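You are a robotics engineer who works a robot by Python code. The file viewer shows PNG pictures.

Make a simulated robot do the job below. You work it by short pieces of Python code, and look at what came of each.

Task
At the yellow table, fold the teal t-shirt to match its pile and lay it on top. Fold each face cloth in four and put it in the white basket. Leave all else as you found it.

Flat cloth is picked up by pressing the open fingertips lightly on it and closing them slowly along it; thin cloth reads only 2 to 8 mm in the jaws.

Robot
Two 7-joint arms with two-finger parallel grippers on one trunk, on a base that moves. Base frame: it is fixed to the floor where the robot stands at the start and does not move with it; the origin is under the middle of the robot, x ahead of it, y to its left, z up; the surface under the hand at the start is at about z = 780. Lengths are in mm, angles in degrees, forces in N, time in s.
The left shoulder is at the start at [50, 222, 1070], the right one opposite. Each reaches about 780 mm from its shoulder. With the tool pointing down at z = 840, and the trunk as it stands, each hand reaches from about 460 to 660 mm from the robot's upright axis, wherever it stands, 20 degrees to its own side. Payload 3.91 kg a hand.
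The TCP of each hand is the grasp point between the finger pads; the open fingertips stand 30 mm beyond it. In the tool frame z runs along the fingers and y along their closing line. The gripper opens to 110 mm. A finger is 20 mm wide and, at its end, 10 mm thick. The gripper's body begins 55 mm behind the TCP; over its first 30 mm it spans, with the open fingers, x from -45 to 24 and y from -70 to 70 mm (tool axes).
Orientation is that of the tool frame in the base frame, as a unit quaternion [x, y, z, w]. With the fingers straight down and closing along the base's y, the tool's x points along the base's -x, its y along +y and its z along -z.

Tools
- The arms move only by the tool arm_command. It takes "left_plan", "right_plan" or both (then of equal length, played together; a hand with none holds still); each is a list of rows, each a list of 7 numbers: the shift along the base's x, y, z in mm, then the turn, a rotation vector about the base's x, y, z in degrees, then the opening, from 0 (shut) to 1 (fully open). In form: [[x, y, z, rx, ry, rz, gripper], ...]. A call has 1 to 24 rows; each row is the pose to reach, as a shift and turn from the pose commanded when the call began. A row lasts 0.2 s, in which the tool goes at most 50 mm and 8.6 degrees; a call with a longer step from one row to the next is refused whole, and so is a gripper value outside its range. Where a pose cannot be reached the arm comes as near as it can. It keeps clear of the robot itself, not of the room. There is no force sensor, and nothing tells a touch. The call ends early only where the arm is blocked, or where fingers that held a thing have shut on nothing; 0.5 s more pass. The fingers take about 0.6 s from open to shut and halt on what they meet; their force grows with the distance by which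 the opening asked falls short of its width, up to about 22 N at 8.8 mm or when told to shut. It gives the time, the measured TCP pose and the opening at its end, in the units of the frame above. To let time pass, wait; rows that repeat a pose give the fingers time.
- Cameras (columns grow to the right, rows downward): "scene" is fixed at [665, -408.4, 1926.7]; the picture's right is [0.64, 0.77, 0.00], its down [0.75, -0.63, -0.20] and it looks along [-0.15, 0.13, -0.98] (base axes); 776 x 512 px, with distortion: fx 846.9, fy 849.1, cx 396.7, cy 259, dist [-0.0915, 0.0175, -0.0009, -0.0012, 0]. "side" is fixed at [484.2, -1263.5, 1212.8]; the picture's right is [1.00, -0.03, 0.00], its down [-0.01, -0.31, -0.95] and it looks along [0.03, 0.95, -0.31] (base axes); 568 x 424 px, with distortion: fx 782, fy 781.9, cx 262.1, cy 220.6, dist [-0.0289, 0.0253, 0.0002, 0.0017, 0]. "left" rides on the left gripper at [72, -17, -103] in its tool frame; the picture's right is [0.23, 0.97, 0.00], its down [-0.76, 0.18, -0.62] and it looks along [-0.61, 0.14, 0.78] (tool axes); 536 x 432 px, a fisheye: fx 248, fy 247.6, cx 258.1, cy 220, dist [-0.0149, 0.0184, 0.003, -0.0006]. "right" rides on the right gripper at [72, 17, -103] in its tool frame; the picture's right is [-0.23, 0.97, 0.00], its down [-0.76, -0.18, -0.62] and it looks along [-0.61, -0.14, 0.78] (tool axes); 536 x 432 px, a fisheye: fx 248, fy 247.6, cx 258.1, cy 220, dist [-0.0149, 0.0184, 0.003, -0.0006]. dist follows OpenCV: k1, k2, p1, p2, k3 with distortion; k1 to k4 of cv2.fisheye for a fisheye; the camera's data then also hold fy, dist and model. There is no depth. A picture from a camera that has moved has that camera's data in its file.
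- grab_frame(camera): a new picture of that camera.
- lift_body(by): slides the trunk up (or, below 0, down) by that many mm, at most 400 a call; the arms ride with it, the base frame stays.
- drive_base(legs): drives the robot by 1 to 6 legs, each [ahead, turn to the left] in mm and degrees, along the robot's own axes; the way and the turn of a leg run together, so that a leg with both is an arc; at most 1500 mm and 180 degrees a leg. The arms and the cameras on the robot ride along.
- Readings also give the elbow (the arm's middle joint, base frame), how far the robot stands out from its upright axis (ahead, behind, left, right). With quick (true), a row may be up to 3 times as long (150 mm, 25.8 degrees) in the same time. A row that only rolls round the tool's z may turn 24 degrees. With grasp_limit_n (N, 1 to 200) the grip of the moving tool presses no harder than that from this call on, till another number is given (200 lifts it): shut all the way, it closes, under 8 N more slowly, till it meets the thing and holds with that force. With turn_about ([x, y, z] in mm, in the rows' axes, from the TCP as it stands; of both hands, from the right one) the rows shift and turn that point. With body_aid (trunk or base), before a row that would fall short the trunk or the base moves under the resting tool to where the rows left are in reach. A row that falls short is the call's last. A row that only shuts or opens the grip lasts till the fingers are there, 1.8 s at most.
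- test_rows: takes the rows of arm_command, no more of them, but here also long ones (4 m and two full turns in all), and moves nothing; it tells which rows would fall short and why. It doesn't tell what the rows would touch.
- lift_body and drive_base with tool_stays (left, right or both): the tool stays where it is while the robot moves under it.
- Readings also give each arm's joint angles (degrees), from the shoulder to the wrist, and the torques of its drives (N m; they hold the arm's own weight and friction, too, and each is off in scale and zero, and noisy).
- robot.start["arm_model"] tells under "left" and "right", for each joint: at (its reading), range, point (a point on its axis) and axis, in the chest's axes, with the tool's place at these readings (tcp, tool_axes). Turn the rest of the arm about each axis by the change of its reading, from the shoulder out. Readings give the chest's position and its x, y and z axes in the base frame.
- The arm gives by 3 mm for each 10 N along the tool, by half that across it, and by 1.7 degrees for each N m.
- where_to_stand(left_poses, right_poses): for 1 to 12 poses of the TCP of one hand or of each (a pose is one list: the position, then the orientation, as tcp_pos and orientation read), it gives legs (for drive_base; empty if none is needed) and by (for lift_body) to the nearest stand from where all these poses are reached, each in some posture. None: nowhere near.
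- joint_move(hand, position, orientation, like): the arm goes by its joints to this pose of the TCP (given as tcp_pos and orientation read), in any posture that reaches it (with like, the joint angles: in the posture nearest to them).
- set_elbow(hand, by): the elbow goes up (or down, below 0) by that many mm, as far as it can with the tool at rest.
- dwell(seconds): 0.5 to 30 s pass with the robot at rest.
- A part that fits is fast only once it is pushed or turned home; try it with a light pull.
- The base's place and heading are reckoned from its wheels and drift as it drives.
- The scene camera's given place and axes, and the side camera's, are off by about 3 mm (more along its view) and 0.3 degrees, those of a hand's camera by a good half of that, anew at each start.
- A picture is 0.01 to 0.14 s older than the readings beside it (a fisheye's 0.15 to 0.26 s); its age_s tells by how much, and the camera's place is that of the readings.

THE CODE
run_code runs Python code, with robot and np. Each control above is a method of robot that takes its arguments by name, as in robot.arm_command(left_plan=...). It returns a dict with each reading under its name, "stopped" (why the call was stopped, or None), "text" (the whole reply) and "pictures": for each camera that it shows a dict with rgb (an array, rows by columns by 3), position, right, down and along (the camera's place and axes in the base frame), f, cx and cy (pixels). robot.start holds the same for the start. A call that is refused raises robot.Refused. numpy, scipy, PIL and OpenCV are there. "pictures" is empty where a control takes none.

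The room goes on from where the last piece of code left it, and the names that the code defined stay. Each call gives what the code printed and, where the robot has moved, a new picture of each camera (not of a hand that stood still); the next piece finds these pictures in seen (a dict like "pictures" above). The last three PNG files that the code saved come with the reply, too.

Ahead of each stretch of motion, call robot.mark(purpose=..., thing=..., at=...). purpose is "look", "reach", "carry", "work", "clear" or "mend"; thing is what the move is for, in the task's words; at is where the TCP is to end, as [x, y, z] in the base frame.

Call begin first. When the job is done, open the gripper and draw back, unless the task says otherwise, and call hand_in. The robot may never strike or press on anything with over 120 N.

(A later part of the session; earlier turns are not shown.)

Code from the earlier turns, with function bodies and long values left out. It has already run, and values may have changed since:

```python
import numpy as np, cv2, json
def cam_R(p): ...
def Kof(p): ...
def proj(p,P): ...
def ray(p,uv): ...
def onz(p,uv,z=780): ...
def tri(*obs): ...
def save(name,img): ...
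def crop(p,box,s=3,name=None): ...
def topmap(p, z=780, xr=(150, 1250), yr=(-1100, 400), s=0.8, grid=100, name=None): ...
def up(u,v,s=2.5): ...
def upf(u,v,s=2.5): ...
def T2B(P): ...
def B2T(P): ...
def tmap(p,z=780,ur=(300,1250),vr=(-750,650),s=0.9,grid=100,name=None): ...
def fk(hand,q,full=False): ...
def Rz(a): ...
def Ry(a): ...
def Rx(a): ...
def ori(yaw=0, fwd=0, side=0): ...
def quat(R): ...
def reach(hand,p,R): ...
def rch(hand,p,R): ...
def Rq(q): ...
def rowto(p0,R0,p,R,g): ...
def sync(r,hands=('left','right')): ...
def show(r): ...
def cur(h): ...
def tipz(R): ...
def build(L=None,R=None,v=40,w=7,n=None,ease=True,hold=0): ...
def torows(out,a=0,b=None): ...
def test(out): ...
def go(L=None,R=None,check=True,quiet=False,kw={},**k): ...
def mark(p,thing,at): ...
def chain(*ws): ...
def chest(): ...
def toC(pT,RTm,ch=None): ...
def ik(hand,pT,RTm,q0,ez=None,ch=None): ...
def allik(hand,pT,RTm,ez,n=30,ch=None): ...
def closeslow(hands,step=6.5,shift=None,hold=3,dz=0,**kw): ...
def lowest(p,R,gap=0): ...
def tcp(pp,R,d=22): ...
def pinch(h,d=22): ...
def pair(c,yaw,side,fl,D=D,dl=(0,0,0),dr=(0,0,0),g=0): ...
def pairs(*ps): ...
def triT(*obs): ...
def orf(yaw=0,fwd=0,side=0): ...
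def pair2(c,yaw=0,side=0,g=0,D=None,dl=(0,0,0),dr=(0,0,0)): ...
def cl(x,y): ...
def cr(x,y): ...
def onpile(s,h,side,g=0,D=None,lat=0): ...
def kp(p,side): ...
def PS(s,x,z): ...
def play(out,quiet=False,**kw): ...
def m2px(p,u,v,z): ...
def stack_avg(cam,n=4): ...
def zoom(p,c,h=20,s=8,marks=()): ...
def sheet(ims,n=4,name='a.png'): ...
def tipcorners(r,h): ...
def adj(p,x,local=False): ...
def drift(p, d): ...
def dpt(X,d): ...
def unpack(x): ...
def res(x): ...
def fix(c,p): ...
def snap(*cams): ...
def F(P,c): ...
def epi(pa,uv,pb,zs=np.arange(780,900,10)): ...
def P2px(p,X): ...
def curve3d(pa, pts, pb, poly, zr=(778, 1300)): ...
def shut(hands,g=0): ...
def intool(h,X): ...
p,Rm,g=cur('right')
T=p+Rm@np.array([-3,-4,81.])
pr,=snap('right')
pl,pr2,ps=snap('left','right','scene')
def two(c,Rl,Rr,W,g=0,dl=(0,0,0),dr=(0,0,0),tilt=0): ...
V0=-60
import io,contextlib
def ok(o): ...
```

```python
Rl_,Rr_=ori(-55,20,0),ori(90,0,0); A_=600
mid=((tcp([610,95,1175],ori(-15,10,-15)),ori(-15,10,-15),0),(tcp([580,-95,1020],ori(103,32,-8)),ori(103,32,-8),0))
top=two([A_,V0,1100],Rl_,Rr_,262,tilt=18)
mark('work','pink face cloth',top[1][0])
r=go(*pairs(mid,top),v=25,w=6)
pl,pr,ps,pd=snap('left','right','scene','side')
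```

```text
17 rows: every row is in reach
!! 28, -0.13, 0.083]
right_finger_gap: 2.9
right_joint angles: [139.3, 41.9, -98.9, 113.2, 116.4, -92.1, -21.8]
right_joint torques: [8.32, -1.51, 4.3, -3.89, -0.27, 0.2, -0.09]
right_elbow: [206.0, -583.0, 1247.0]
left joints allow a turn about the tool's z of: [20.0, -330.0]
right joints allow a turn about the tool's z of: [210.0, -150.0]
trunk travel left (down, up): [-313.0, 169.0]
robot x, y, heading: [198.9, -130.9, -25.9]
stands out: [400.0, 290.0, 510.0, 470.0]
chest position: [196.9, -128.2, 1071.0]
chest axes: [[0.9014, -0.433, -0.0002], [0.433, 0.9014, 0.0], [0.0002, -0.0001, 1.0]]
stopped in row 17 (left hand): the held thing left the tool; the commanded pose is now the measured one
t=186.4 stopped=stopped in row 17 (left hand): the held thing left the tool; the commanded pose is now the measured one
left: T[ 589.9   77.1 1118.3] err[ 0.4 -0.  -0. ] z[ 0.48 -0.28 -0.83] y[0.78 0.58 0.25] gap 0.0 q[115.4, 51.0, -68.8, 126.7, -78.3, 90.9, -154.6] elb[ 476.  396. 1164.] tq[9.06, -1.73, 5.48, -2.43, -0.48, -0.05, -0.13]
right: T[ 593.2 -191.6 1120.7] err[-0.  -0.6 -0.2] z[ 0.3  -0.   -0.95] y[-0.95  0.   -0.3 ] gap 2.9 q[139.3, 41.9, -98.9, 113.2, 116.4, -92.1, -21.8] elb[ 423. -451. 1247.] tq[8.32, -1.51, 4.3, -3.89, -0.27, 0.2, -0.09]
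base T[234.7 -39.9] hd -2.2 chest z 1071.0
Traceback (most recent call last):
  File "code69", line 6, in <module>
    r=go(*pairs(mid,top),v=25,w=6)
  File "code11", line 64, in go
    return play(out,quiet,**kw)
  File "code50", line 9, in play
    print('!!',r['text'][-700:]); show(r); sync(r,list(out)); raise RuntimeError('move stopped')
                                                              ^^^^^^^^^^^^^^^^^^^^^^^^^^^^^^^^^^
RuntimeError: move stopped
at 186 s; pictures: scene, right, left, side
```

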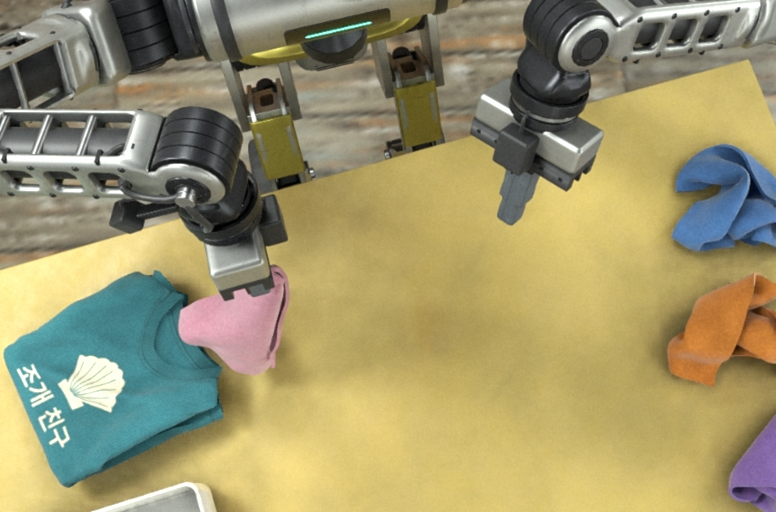

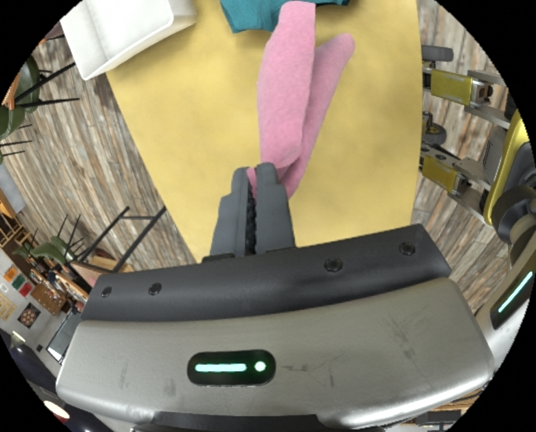

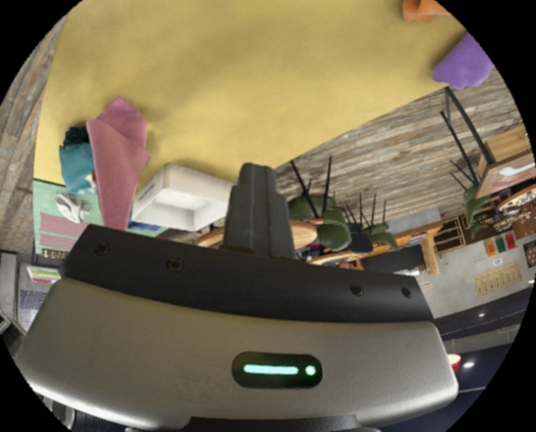

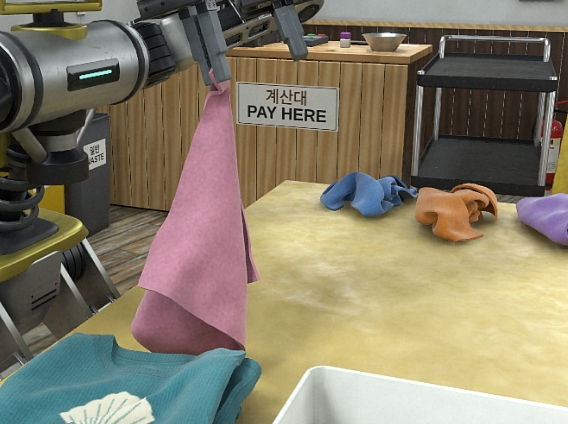

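```python
RHr=ori(90,0,-35); RWl=ori(90,-55,0)
mark('mend','pink face cloth',[610,-130,1243])
r=go(L=[([600,130,1060],ori(10,0,-10),40),([610,150,1000],ori(70,-35,0),40),([610,140,1000],RWl,40)],
     R=[(tcp([605,-175,1170],ori(90,0,-26)),ori(90,0,-26),0),(tcp([615,-140,1215],ori(90,0,-33)),ori(90,0,-33),0),(tcp([620,-130,1225],RHr),RHr,0)],v=30,w=7.5)
```

```text
25 rows: every row is in reach
t=192.4 stopped=None
left: T[610.  140.  999.8] err[-0.  -0.  -0.2] z[ 0.   -0.82 -0.57] y[-1. -0. -0.] gap 40.0 q[93.5, 78.2, -86.5, 116.5, -41.2, 61.9, -59.1] elb[ 379.  467. 1078.] tq[8.32, -1.11, 6.29, -0.4, 0.67, -0.04, -0.11]
right: T[ 607.6 -130.1 1243.2] err[ 0.2 -0.1  0.2] z[ 0.57 -0.   -0.82] y[-0.82 -0.   -0.57] gap 2.9 q[147.9, 27.8, -92.3, 96.7, 111.7, -95.1, -22.2] elb[ 415. -388. 1302.] tq[7.48, 0.38, 3.64, -4.11, -0.56, 0.29, -0.06]
base T[234.7 -39.9] hd -2.2 chest z 1071.5
at 192 s; pictures: scene, right, left, side
```

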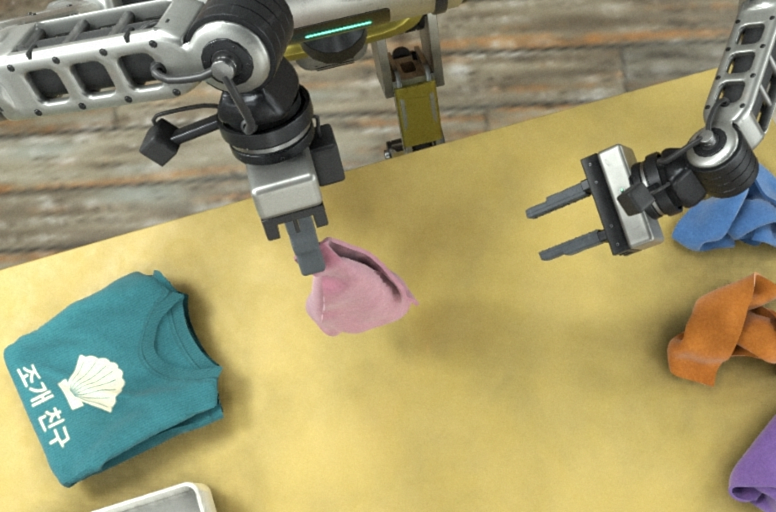

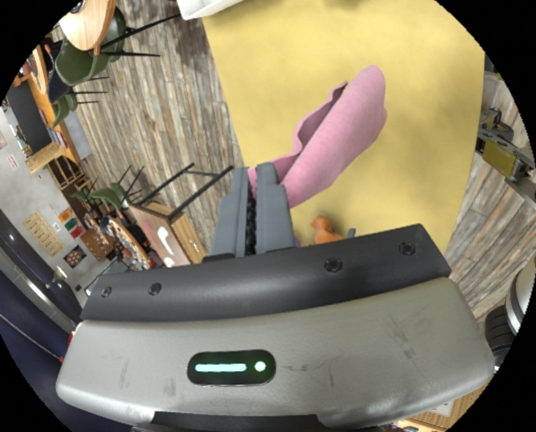

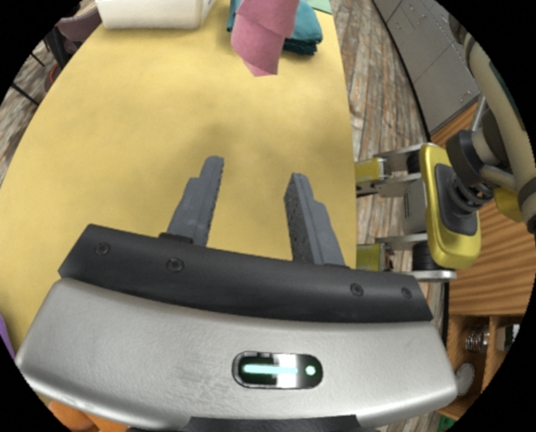

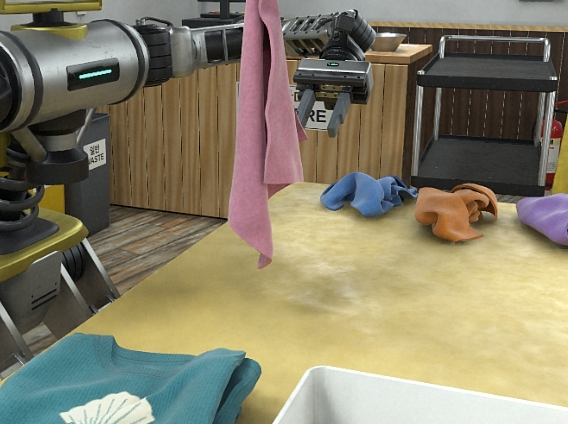

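```python
pl,pr,ps,pd=snap('left','right','scene','side')
def around(p,X,h=75,s=4,marks=()): return zoom(p,P2px(p,X)[0],h,s,marks=P2px(p,marks) if len(marks) else ())
c0=pinch('right')-[0,0,260]
sheet([around(p,c0) for p in(ps,pr,pd,pl)],2)
```

```text
at 195 s; pictures: a.png
```

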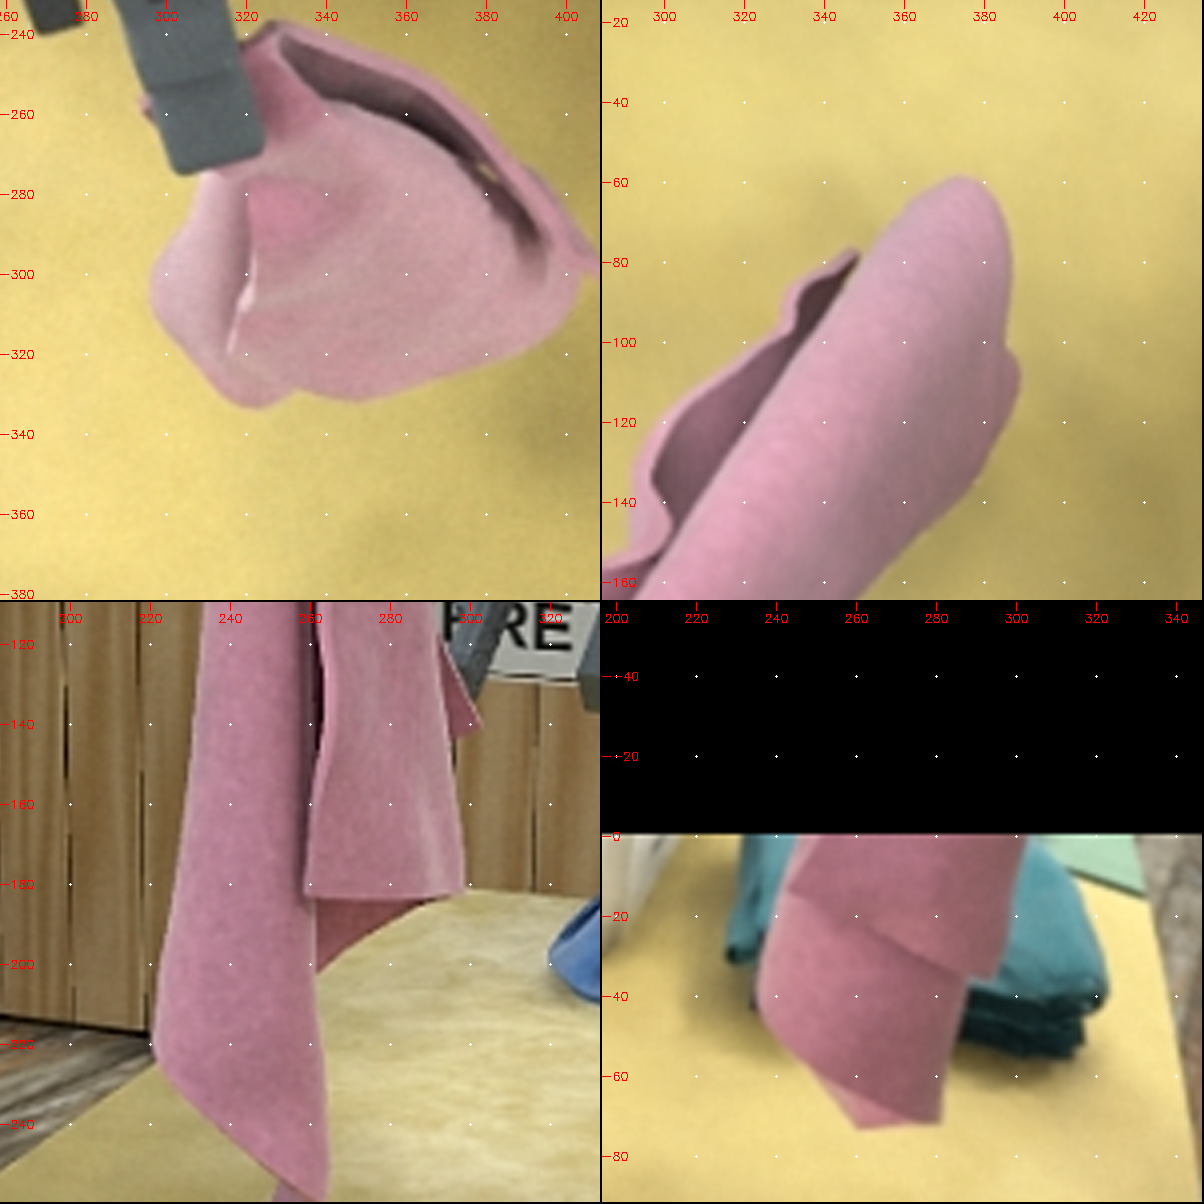

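```python
pl,pr,ps,pd=snap('left','right','scene','side')
sheet([zoom(ps,(385,285),50,6),zoom(pd,(290,130),50,6),zoom(pl,(265,40),50,6),zoom(pr,(330,130),50,6)],2)
```

```text
at 197 s; pictures: a.png
```

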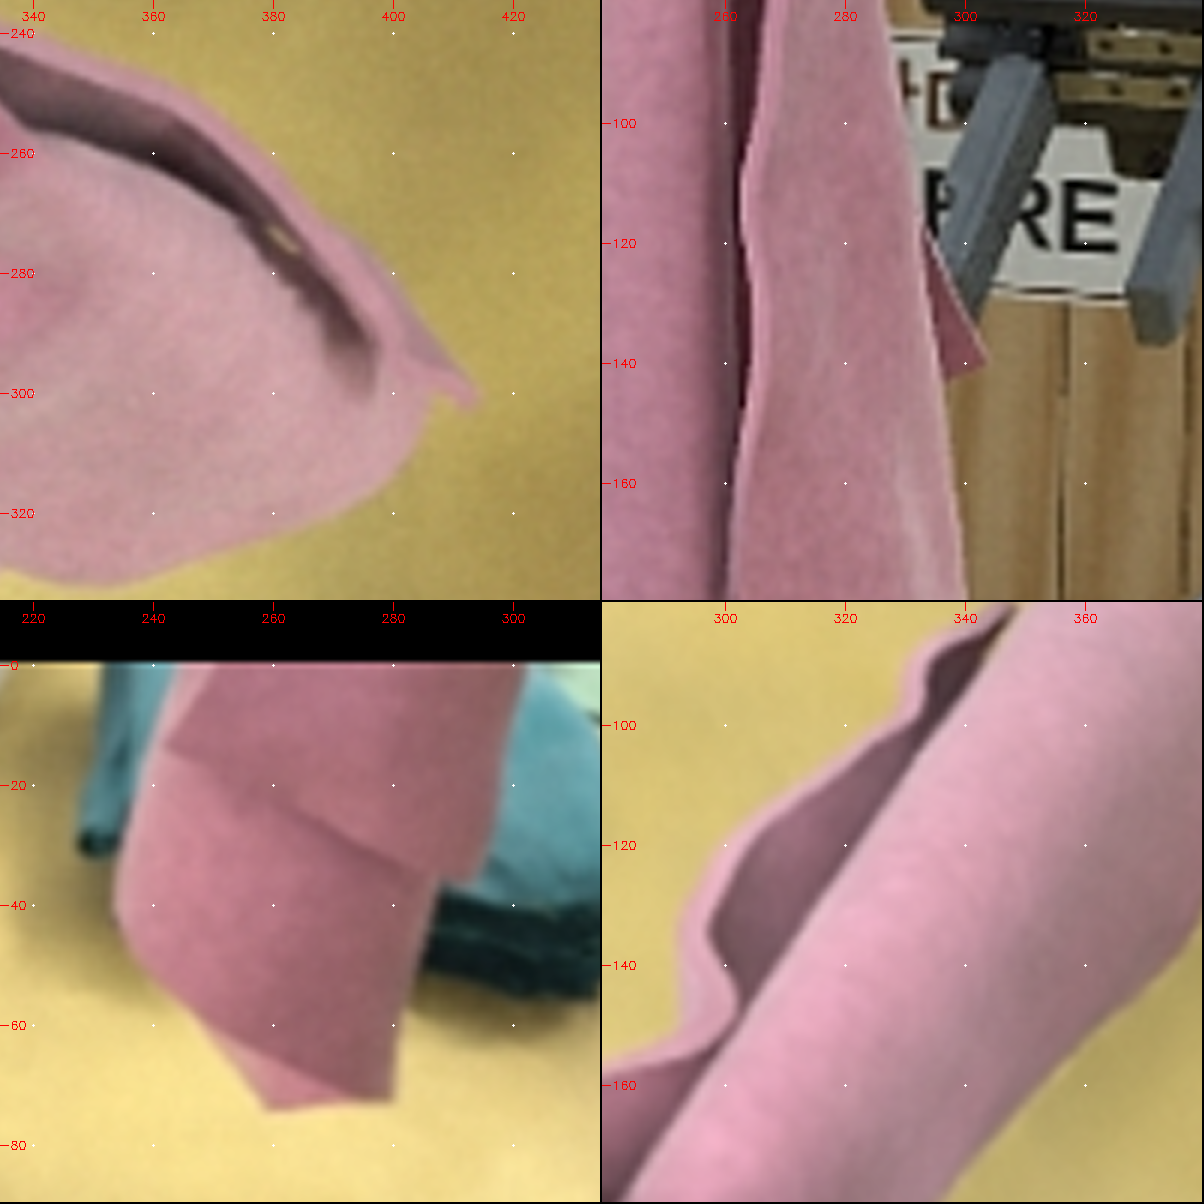

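```python
C,e=triT((ps,(413.5,302)),(pd,(303.5,140)),(pl,(241.5,14))); print(C,e,np.linalg.norm(C-pinch('right')))
print('up',curve3d(pd,[(298,128),(294,119)],ps,[(413,302),(400,294),(390,278),(378,262)],(900,1250)))
print('up2',curve3d(pl,[(246,6),(249,1)],ps,[(413,302),(400,294),(390,278),(378,262)],(900,1250)))
print('bot',curve3d(pl,[(250,18),(260,23),(275,30),(293,36)],ps,[(413,302),(406,290),(395,277),(380,262),(360,250)],(900,1250)))
print('other fold',triT((ps,(403,308)),(pd,(299,182))))
print('D',triT((pd,(258.5,183)),(pr,(348,77))))
```

```text
[ 647.5  -43.5 1004. ] [[0.3, 1.3], [0.5, -0.3], [2.2, 0.4]] 238.913164141284
up [[ 6.4180e+02 -5.0700e+01  1.0199e+03  2.0000e-01]
 [ 6.3820e+02 -5.6000e+01  1.0318e+03  1.0000e-01]]
up2 [[ 6.4700e+02 -4.4600e+01  1.0130e+03  2.0000e-01]
 [ 6.4540e+02 -4.7000e+01  1.0179e+03  1.0000e-01]]
bot [[ 6.4120e+02 -4.4700e+01  1.0007e+03  0.0000e+00]
 [ 6.3100e+02 -4.6800e+01  9.9630e+02  3.0000e-01]
 [ 6.1520e+02 -5.2400e+01  9.8910e+02  3.0000e-01]
 [ 5.9510e+02 -6.1400e+01  9.8260e+02  3.0000e-01]]
other fold (array([643.6, -53.2, 951.4]), [[0.8, 1.2], [-1.3, -0.2]])
D (array([ 631.5, -151.6,  974.2]), [[1.5, -0.6], [1.2, -0.6]])
at 197 s; pictures: none, as the robot has not moved
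```

```python
R2=Rz(70)@RHr; Pn=np.array([650,-130,1225.]); Cn=Pn+Rz(70)@(C-pinch('right')); Rl=ori(88,-62,0); print(Cn)
mark('reach','pink face cloth',tcp(Cn,Rl))
r=go(L=[(tcp(Cn+[0,0,12]-Rl[:,2]*70,Rl),Rl,28)],R=[(tcp(Pn,R2),R2,0)],n=14,hold=4)
```

```text
[ 578.12214224  -74.57371053 1004.        ]
18 rows: every row is in reach
t=200.4 stopped=None
left: T[ 580.6    6.6 1059.5] err[-0.4  0.   0.3] z[-0.03 -0.88 -0.47] y[-1.    0.04 -0.  ] gap 28.1 q[100.7, 61.1, -85.3, 124.7, -44.9, 44.1, -37.4] elb[ 456.  427. 1102.] tq[9.36, -1.11, 6.35, -0.95, 0.38, -0.38, -0.19]
right: T[ 645.1 -142.2 1242.8] err[-0.6 -0.3 -0.2] z[ 0.19  0.54 -0.82] y[-0.28 -0.77 -0.57] gap 2.9 q[125.8, 35.8, -76.5, 81.9, 126.6, -91.5, -100.2] elb[ 470. -427. 1222.] tq[11.3, -1.51, 4.6, -2.13, 0.1, 0.67, -0.12]
base T[234.7 -39.9] hd -2.2 chest z 1070.8
at 200 s; pictures: scene, right, left, side
```

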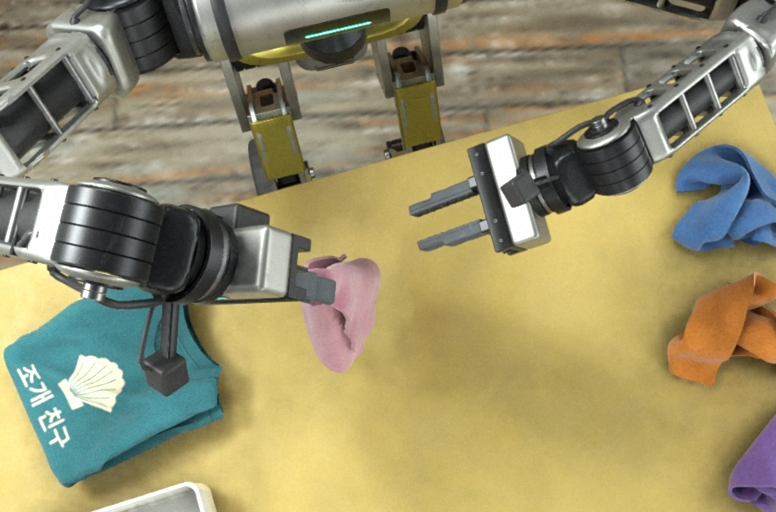

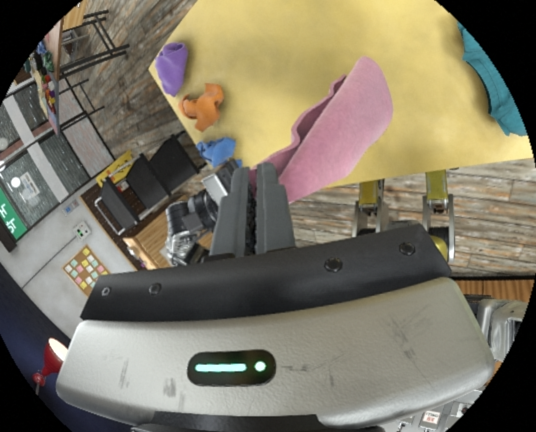

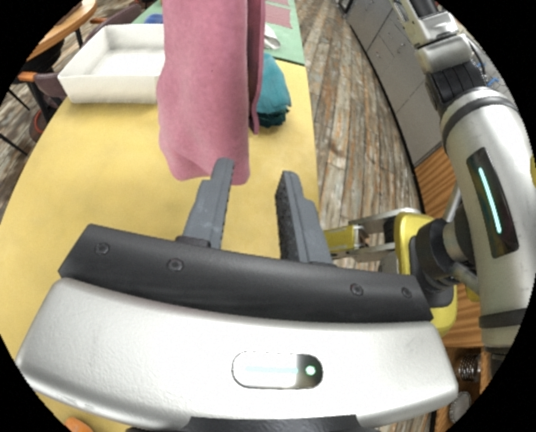

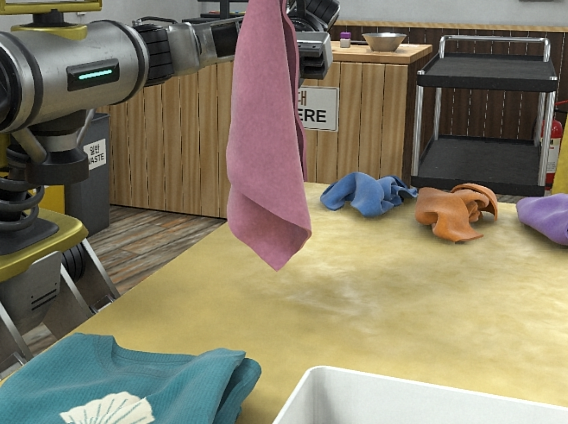

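```python
pl,pr,ps,pd=snap('left','right','scene','side')
sheet([around(p,Cn,50,6,[Cn]) for p in(ps,pl,pd,pr)],2)
```

```text
at 201 s; pictures: a.png
```

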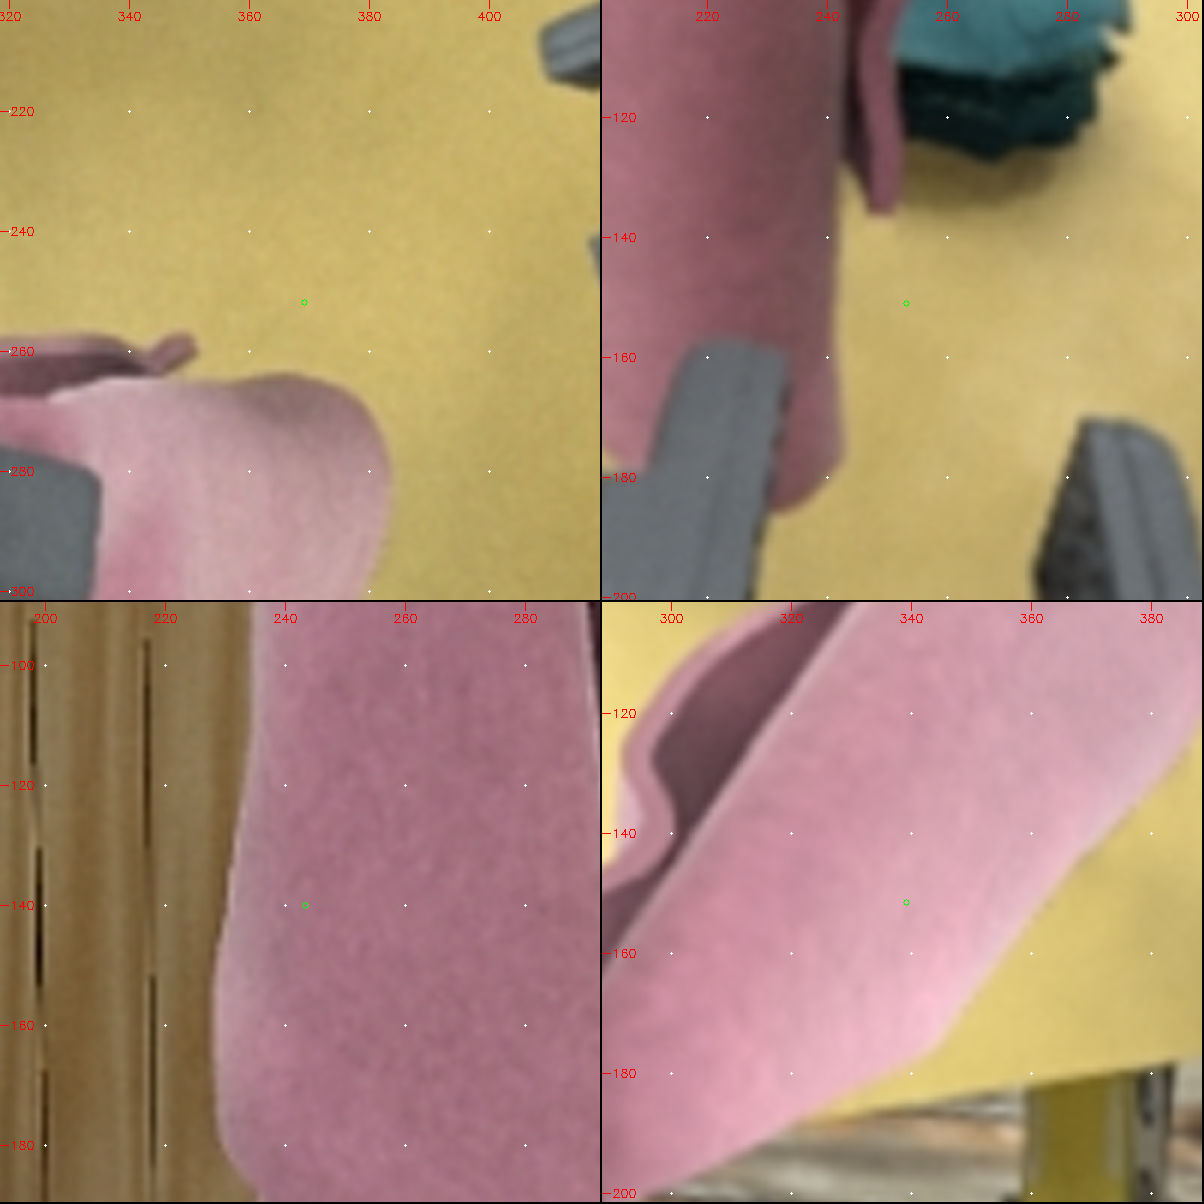

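```python
pl,ps=snap('left','scene')
sheet([zoom(ps,(340,275),50,6),zoom(pl,(250,100),50,6)],2)
```

```text
at 201 s; pictures: a.png
```

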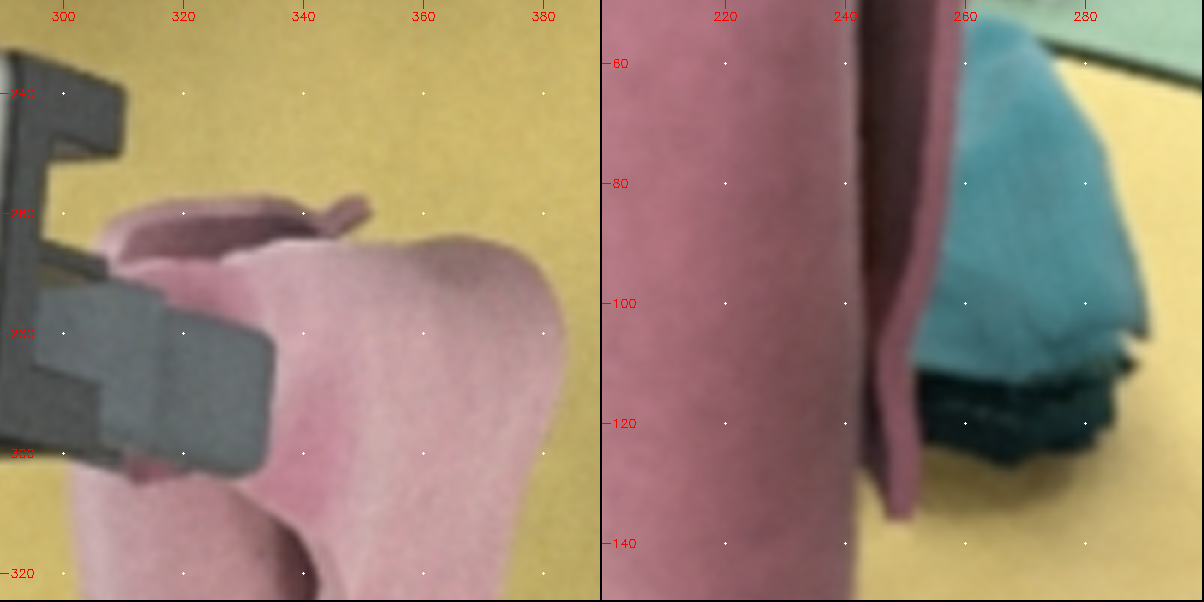

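```python
C,e=triT((ps,(350.5,258.8)),(pl,(249,136))); print(C,e,intool('left',C))
E=curve3d(pl,[(248.5,120),(248,108),(253,90),(256,65)],ps,[(350,258),(344,262),(338,259.5),(330,258),(318,258.5),(308,262)],(990,1250)); print(E,intool('left',E))
E=curve3d(pl,[(243,128)],ps,[(350,259),(344,263),(330,264),(315,264)],(900,1250)); print(E,intool('left',E))
# tangent planes of the neighbouring layer
for uv in((242,80),(242,110),(242,136),(242.5,175)):
    d=ray(pl,[uv])[0]; X=np.array([pl['position']+d*t for t in(170,200,230,260)]); print(uv,intool('left',B2T(X)).tolist())
```

```text
[581.  -96.5 999.3] [[0.7, 1.8], [2.2, -0.1]] [[ -4.5  -3.6 119.1]]
[[ 5.8660e+02 -1.0450e+02  1.0117e+03  3.3000e+00]
 [ 5.8960e+02 -1.0440e+02  1.0263e+03  3.3000e+00]
 [ 5.8940e+02 -9.9300e+01  1.0510e+03  0.0000e+00]
 [ 5.9150e+02 -1.0900e+02  1.0691e+03  1.0000e-01]] [[ 10.1  -9.5 120.2]
 [ 22.9 -12.5 113.1]
 [ 42.3 -12.1  97. ]
 [ 62.8 -14.6  97. ]]
[[ 589.8 -103.6 1000.6    7.3]] [[ -0.2 -12.7 124.5]]
(242, 80) [[52.4, -21.2, 65.0], [48.8, -22.3, 94.8], [45.3, -23.3, 124.5], [41.7, -24.4, 154.3]]
(242, 110) [[32.5, -16.7, 61.5], [25.4, -17.0, 90.7], [18.4, -17.3, 119.8], [11.3, -17.6, 149.0]]
(242, 136) [[15.7, -12.9, 56.5], [5.7, -12.5, 84.8], [-4.3, -12.1, 113.0], [-14.4, -11.7, 141.3]]
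(242.5, 175) [[-8.1, -7.1, 45.7], [-22.3, -5.7, 72.1], [-36.6, -4.3, 98.5], [-50.8, -2.8, 124.8]]
at 201 s; pictures: none, as the robot has not moved
```

```python
p,Rm,g=cur('left')
def rel(h,x,y,z,g=None,base=None):
    p,Rm=base or cur(h)[:2]; return (p+Rm@np.array([x,y,z],float),Rm,g)
BL=(p,Rm)
r=go(L=[rel('left',3,9,45,28),rel('left',3,7,76,28),rel('left',3,-3,78,28)],v=14)
pl,ps=snap('left','scene')
sheet([zoom(ps,(355,265),50,6),zoom(pl,(250,150),50,6)],2)
```

```text
8 rows: every row is in reach
t=202.9 stopped=None
left: T[ 580.9  -63.9 1025.1] err[-0.6 -0.1 -0.1] z[-0.03 -0.88 -0.47] y[-1.    0.04 -0.  ] gap 28.1 q[101.4, 47.6, -93.5, 123.9, -56.4, 31.1, -28.1] elb[ 508.  381. 1113.] tq[11.13, -1.48, 6.81, -1.35, 0.12, -0.49, -0.12]
right: T[ 645.  -142.2 1242.9] err[-0.7 -0.3 -0.1] z[ 0.19  0.54 -0.82] y[-0.28 -0.77 -0.57] gap 2.9 q[125.8, 35.9, -76.5, 82.0, 126.6, -91.4, -100.2] elb[ 471. -428. 1223.] tq[10.81, -1.15, 4.74, -2.39, 0.15, 0.64, -0.13]
base T[234.7 -39.9] hd -2.2 chest z 1071.4
at 203 s; pictures: scene, left, side, a.png
```

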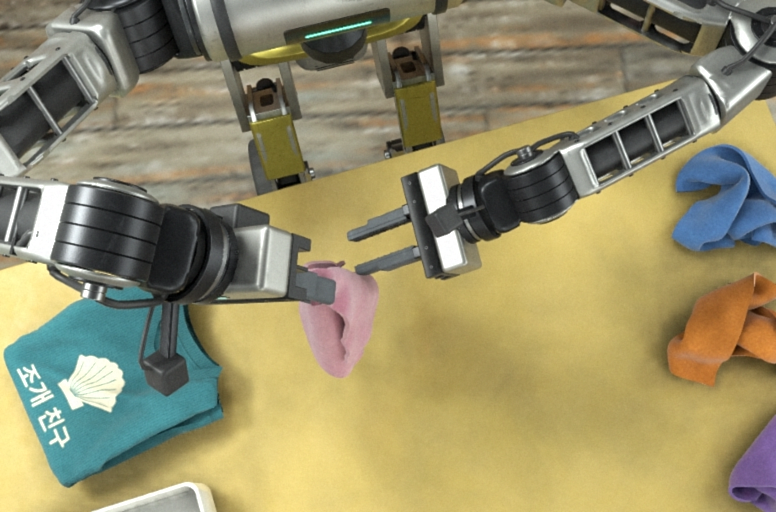

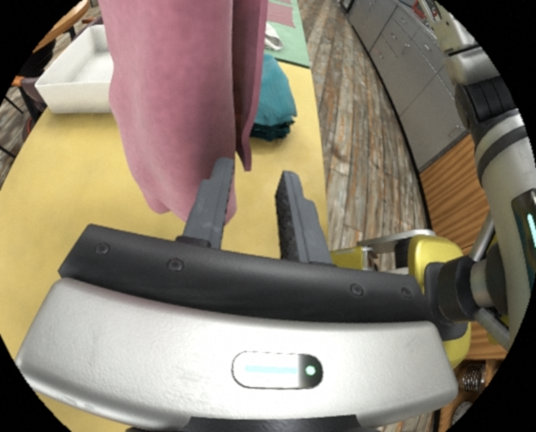

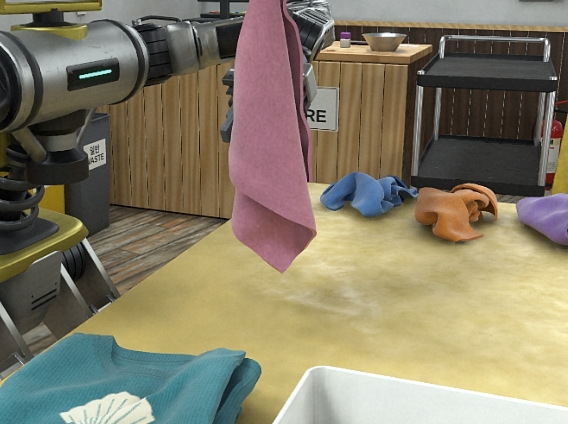

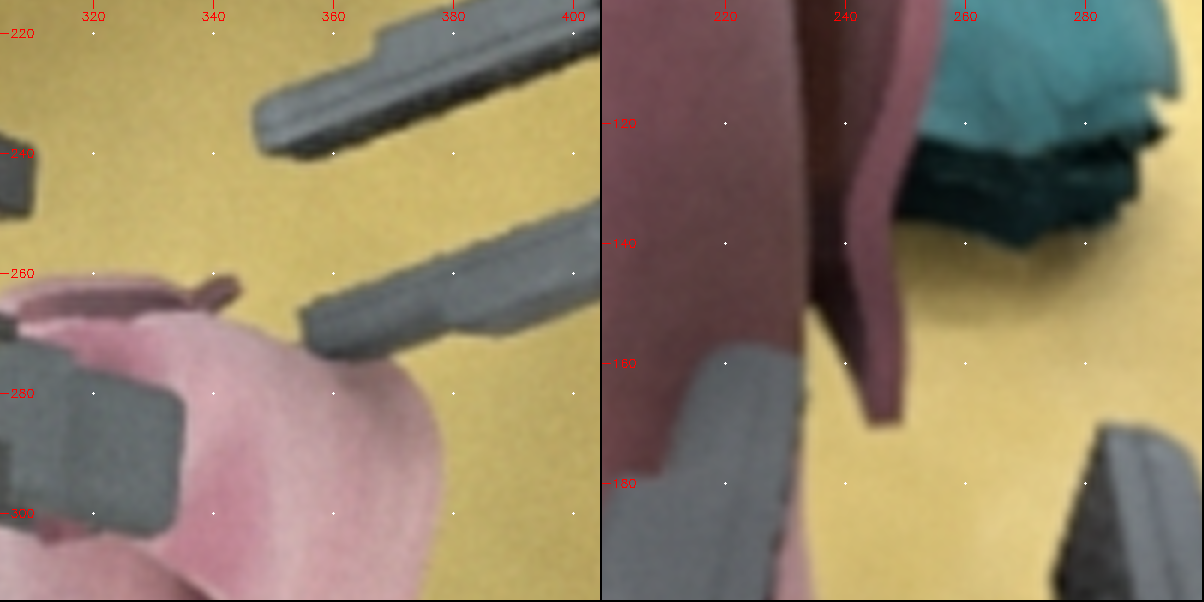

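```python
C,e=triT((ps,(343.5,262)),(pl,(246.5,170))); print(C,e,intool('left',C))
r=go(L=[rel('left',3,0,46,28)],v=16)
pl,ps=snap('left','scene')
sheet([zoom(ps,(335,265),50,6),zoom(pl,(250,170),50,6)],2)
```

```text
[ 582.5 -104.9  998.3] [[1.0, 2.1], [3.7, -0.3]] [[-4.5 -2.4 48.9]]
5 rows: every row is in reach
t=206.7 stopped=None
left: T[ 580.4 -105.6 1006.4] err[0.4 0.2 0.1] z[-0.03 -0.88 -0.47] y[-1.    0.04 -0.  ] gap 28.1 q[103.8, 38.6, -99.9, 121.5, -61.8, 23.1, -22.2] elb[ 534.  344. 1126.] tq[11.79, -0.95, 6.54, -0.69, 0.05, -0.55, -0.08]
right: T[ 645.1 -142.2 1242.8] err[-0.6 -0.3 -0.2] z[ 0.19  0.54 -0.82] y[-0.28 -0.77 -0.57] gap 2.9 q[125.8, 35.8, -76.5, 81.9, 126.6, -91.4, -100.2] elb[ 470. -427. 1223.] tq[10.82, -0.87, 4.6, -2.39, 0.14, 0.63, -0.14]
base T[234.7 -39.9] hd -2.2 chest z 1070.9
at 207 s; pictures: scene, left, side, a.png
```

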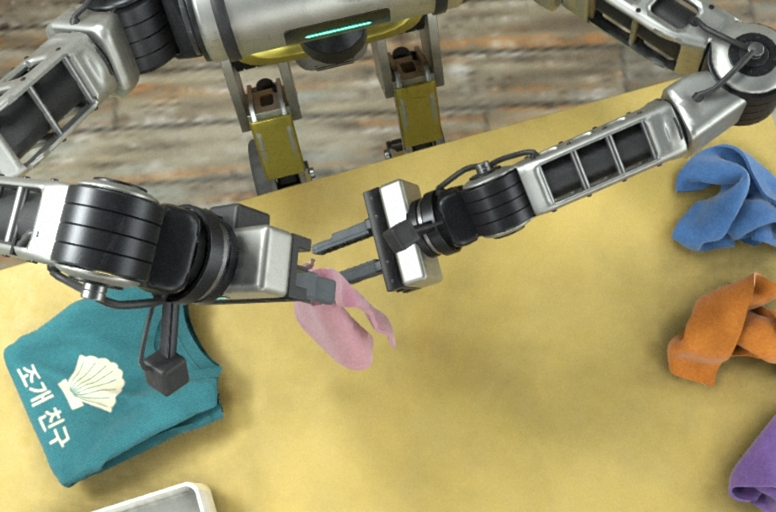

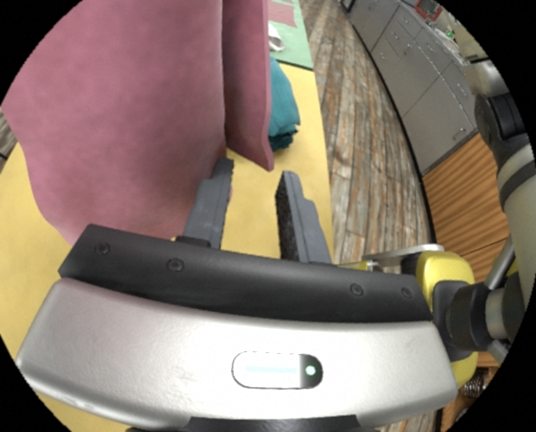

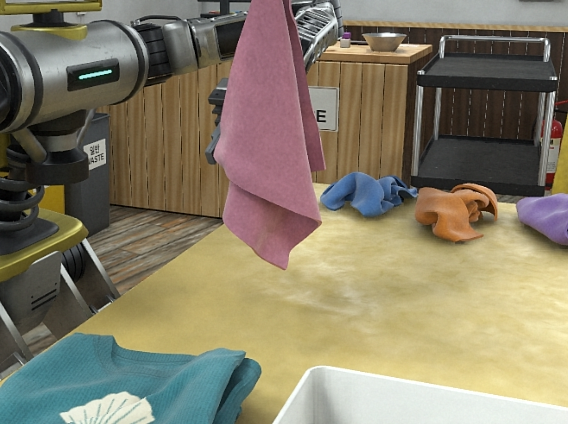

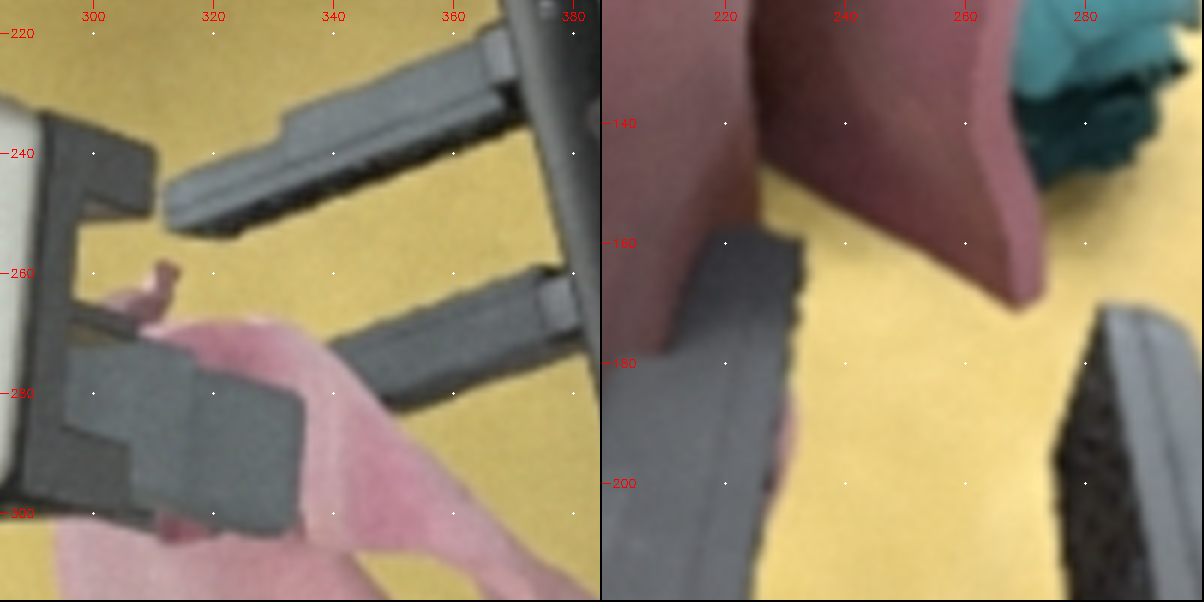

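```python
C,e=triT((ps,(312,258.5)),(pl,(270,170))); print(C,e,intool('left',C))
r=go(L=[rel('left',1,9,12,44),rel('left',4,11,45,44)],v=14)
pl,ps=snap('left','scene')
sheet([zoom(ps,(305,265),50,6),zoom(pl,(250,180),50,6)],2)
```

```text
[ 568.7 -138.1  996. ] [[0.8, 2.5], [4.7, 0.2]] [[ 6.3 10.2 33.7]]
5 rows: every row is in reach
t=211.5 stopped=None
left: T[ 567.3 -146.5  988.9] err[-0.3  0.4  0.2] z[-0.03 -0.88 -0.47] y[-1.    0.04 -0.  ] gap 43.8 q[108.9, 28.6, -108.1, 120.3, -70.0, 12.7, -10.7] elb[ 551.  299. 1153.] tq[12.39, -0.51, 6.55, -0.85, 0.0, -0.64, -0.11]
right: T[ 645.1 -142.1 1242.9] err[-0.6 -0.2 -0.1] z[ 0.19  0.54 -0.82] y[-0.28 -0.77 -0.57] gap 2.9 q[125.8, 35.8, -76.5, 81.9, 126.6, -91.4, -100.2] elb[ 470. -427. 1223.] tq[10.93, -0.99, 4.77, -2.3, 0.16, 0.66, -0.13]
base T[234.7 -39.9] hd -2.2 chest z 1070.9
at 211 s; pictures: scene, left, side, a.png
```

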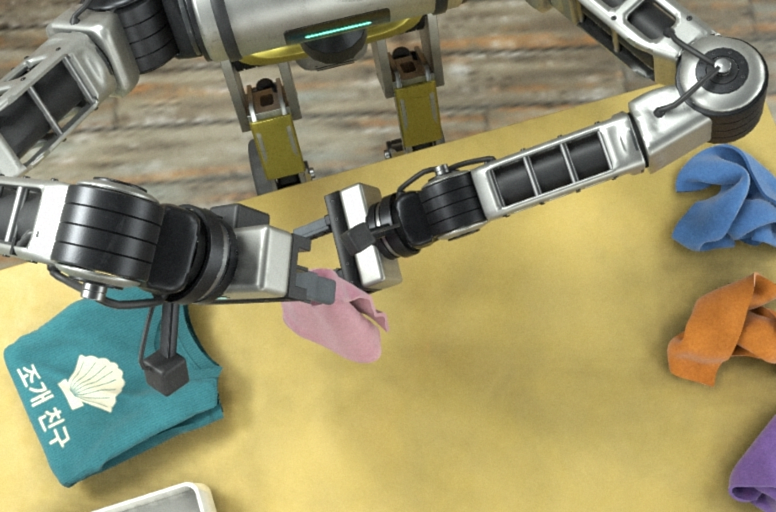

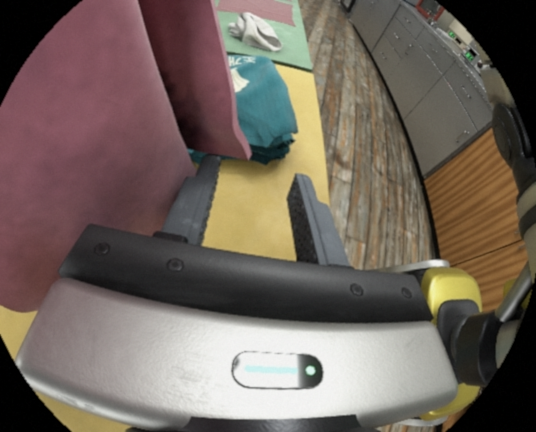

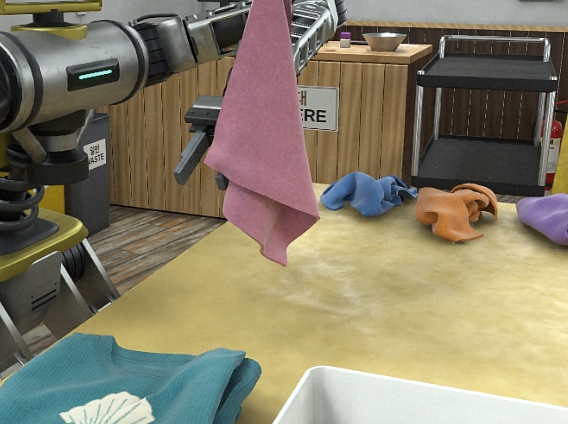

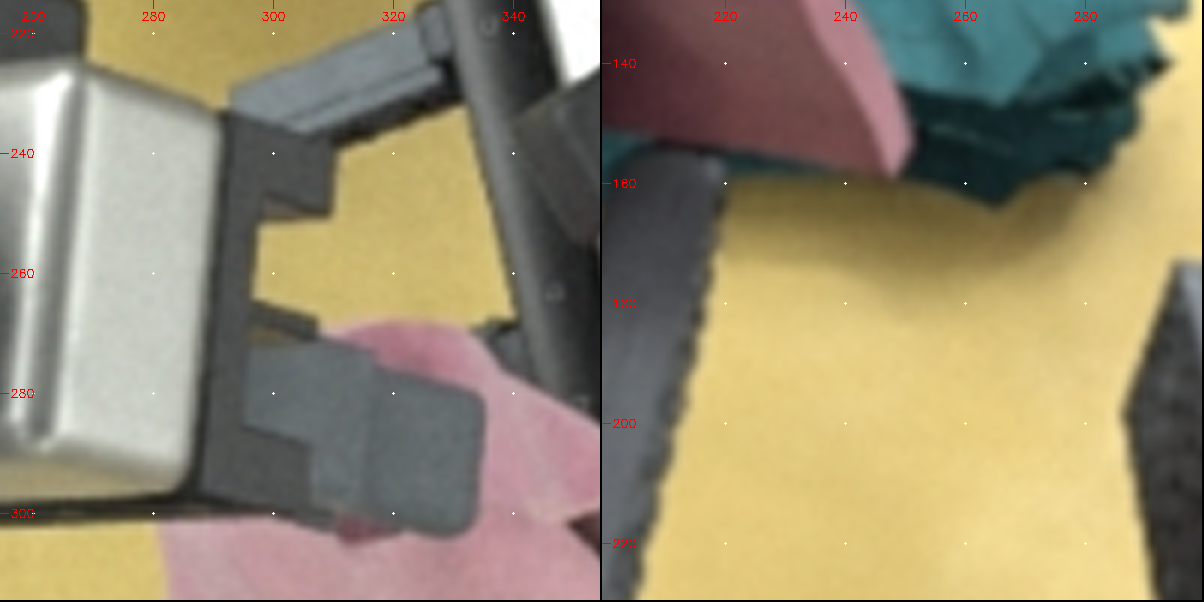

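```python
pl,pd=snap('left','side')
sheet([zoom(pd,(210,160),50,6),zoom(pl,(240,140),50,6)],2)
C,e=triT((pd,(204.5,163)),(pl,(248.5,158))); print(C,e,intool('left',C))
E=curve3d(pl,[(230,156),(210,153),(195,150)],pd,[(204,163),(215,171),(228,179),(250,190)],(900,1250)); print(intool('left',E))
E=curve3d(pl,[(245,140),(236,125),(230,90)],pd,[(204,163),(212,145),(220,120),(228,90),(235,60)],(900,1250)); print(intool('left',E))
```

```text
[ 572.7 -172.3  995.9] [[1.3, 0.4], [2.9, -0.9]] [[18.2 -6.  18.8]]
[[ 14.  -17.5  23.9]
 [ 11.5 -29.4  28.6]
 [ 10.1 -39.1  32.1]]
[[ 33.  -11.9   3. ]
 [ 37.6 -17.4   8.4]
 [ 51.1 -24.4  22.6]]
at 215 s; pictures: a.png
```

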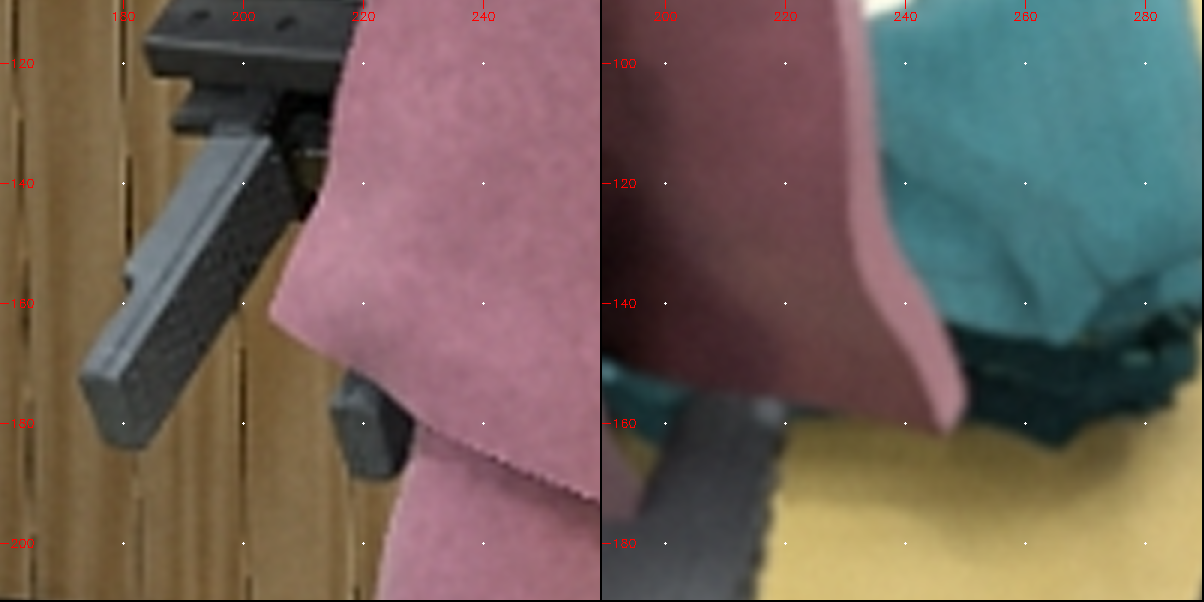

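```python
mark('mend','pink face cloth',rel('left',45,0,20,base=BL)[0])
r=go(L=[rel('left',8,14,110,36,BL),rel('left',25,8,60,28,BL),rel('left',45,0,20,26,BL)],v=18,hold=4)
```

```text
15 rows: every row is in reach
t=218.0 stopped=None
left: T[ 578.7  -32.2 1089.7] err[-0.9 -0.   0.2] z[-0.03 -0.88 -0.47] y[-1.    0.03 -0.  ] gap 25.8 q[106.7, 53.0, -86.0, 122.4, -46.9, 41.3, -28.7] elb[ 484.  401. 1128.] tq[10.23, -2.29, 6.22, -1.49, 0.23, -0.46, -0.18]
right: T[ 645.  -142.2 1242.9] err[-0.7 -0.3 -0.1] z[ 0.19  0.54 -0.82] y[-0.28 -0.77 -0.57] gap 2.9 q[125.8, 35.8, -76.5, 81.9, 126.6, -91.4, -100.2] elb[ 470. -427. 1223.] tq[11.08, -1.32, 4.75, -2.32, 0.12, 0.65, -0.14]
base T[234.7 -39.9] hd -2.2 chest z 1070.9
at 218 s; pictures: scene, left, side
```

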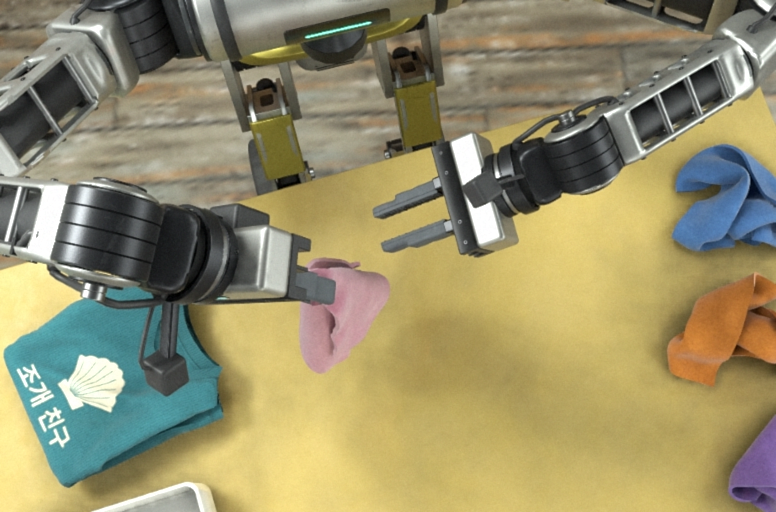

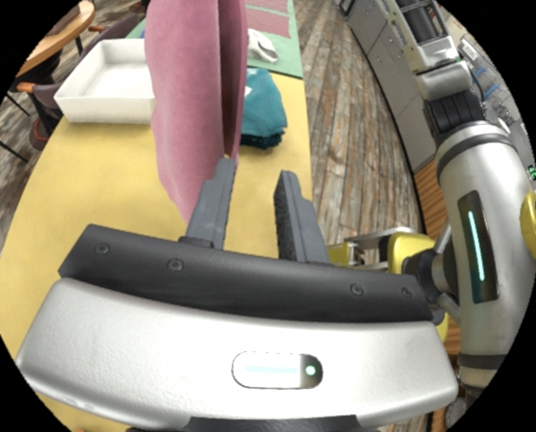

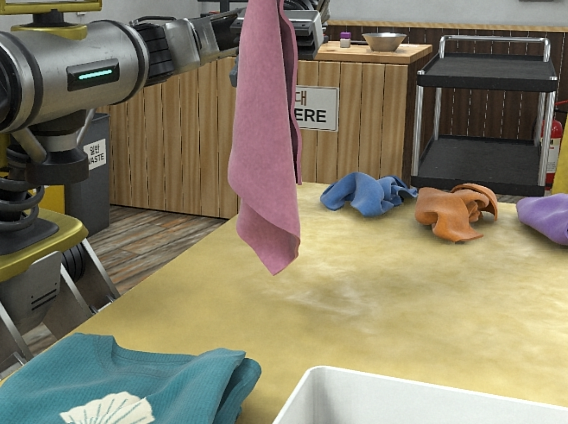

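```python
pl,pr,ps,pd=snap('left','right','scene','side')
sheet([zoom(ps,(350,300),75,4),zoom(pl,(240,130),75,4),zoom(pd,(280,170),100,3),zoom(pr,(330,130),75,4)],2)
```

```text
at 220 s; pictures: a.png
```

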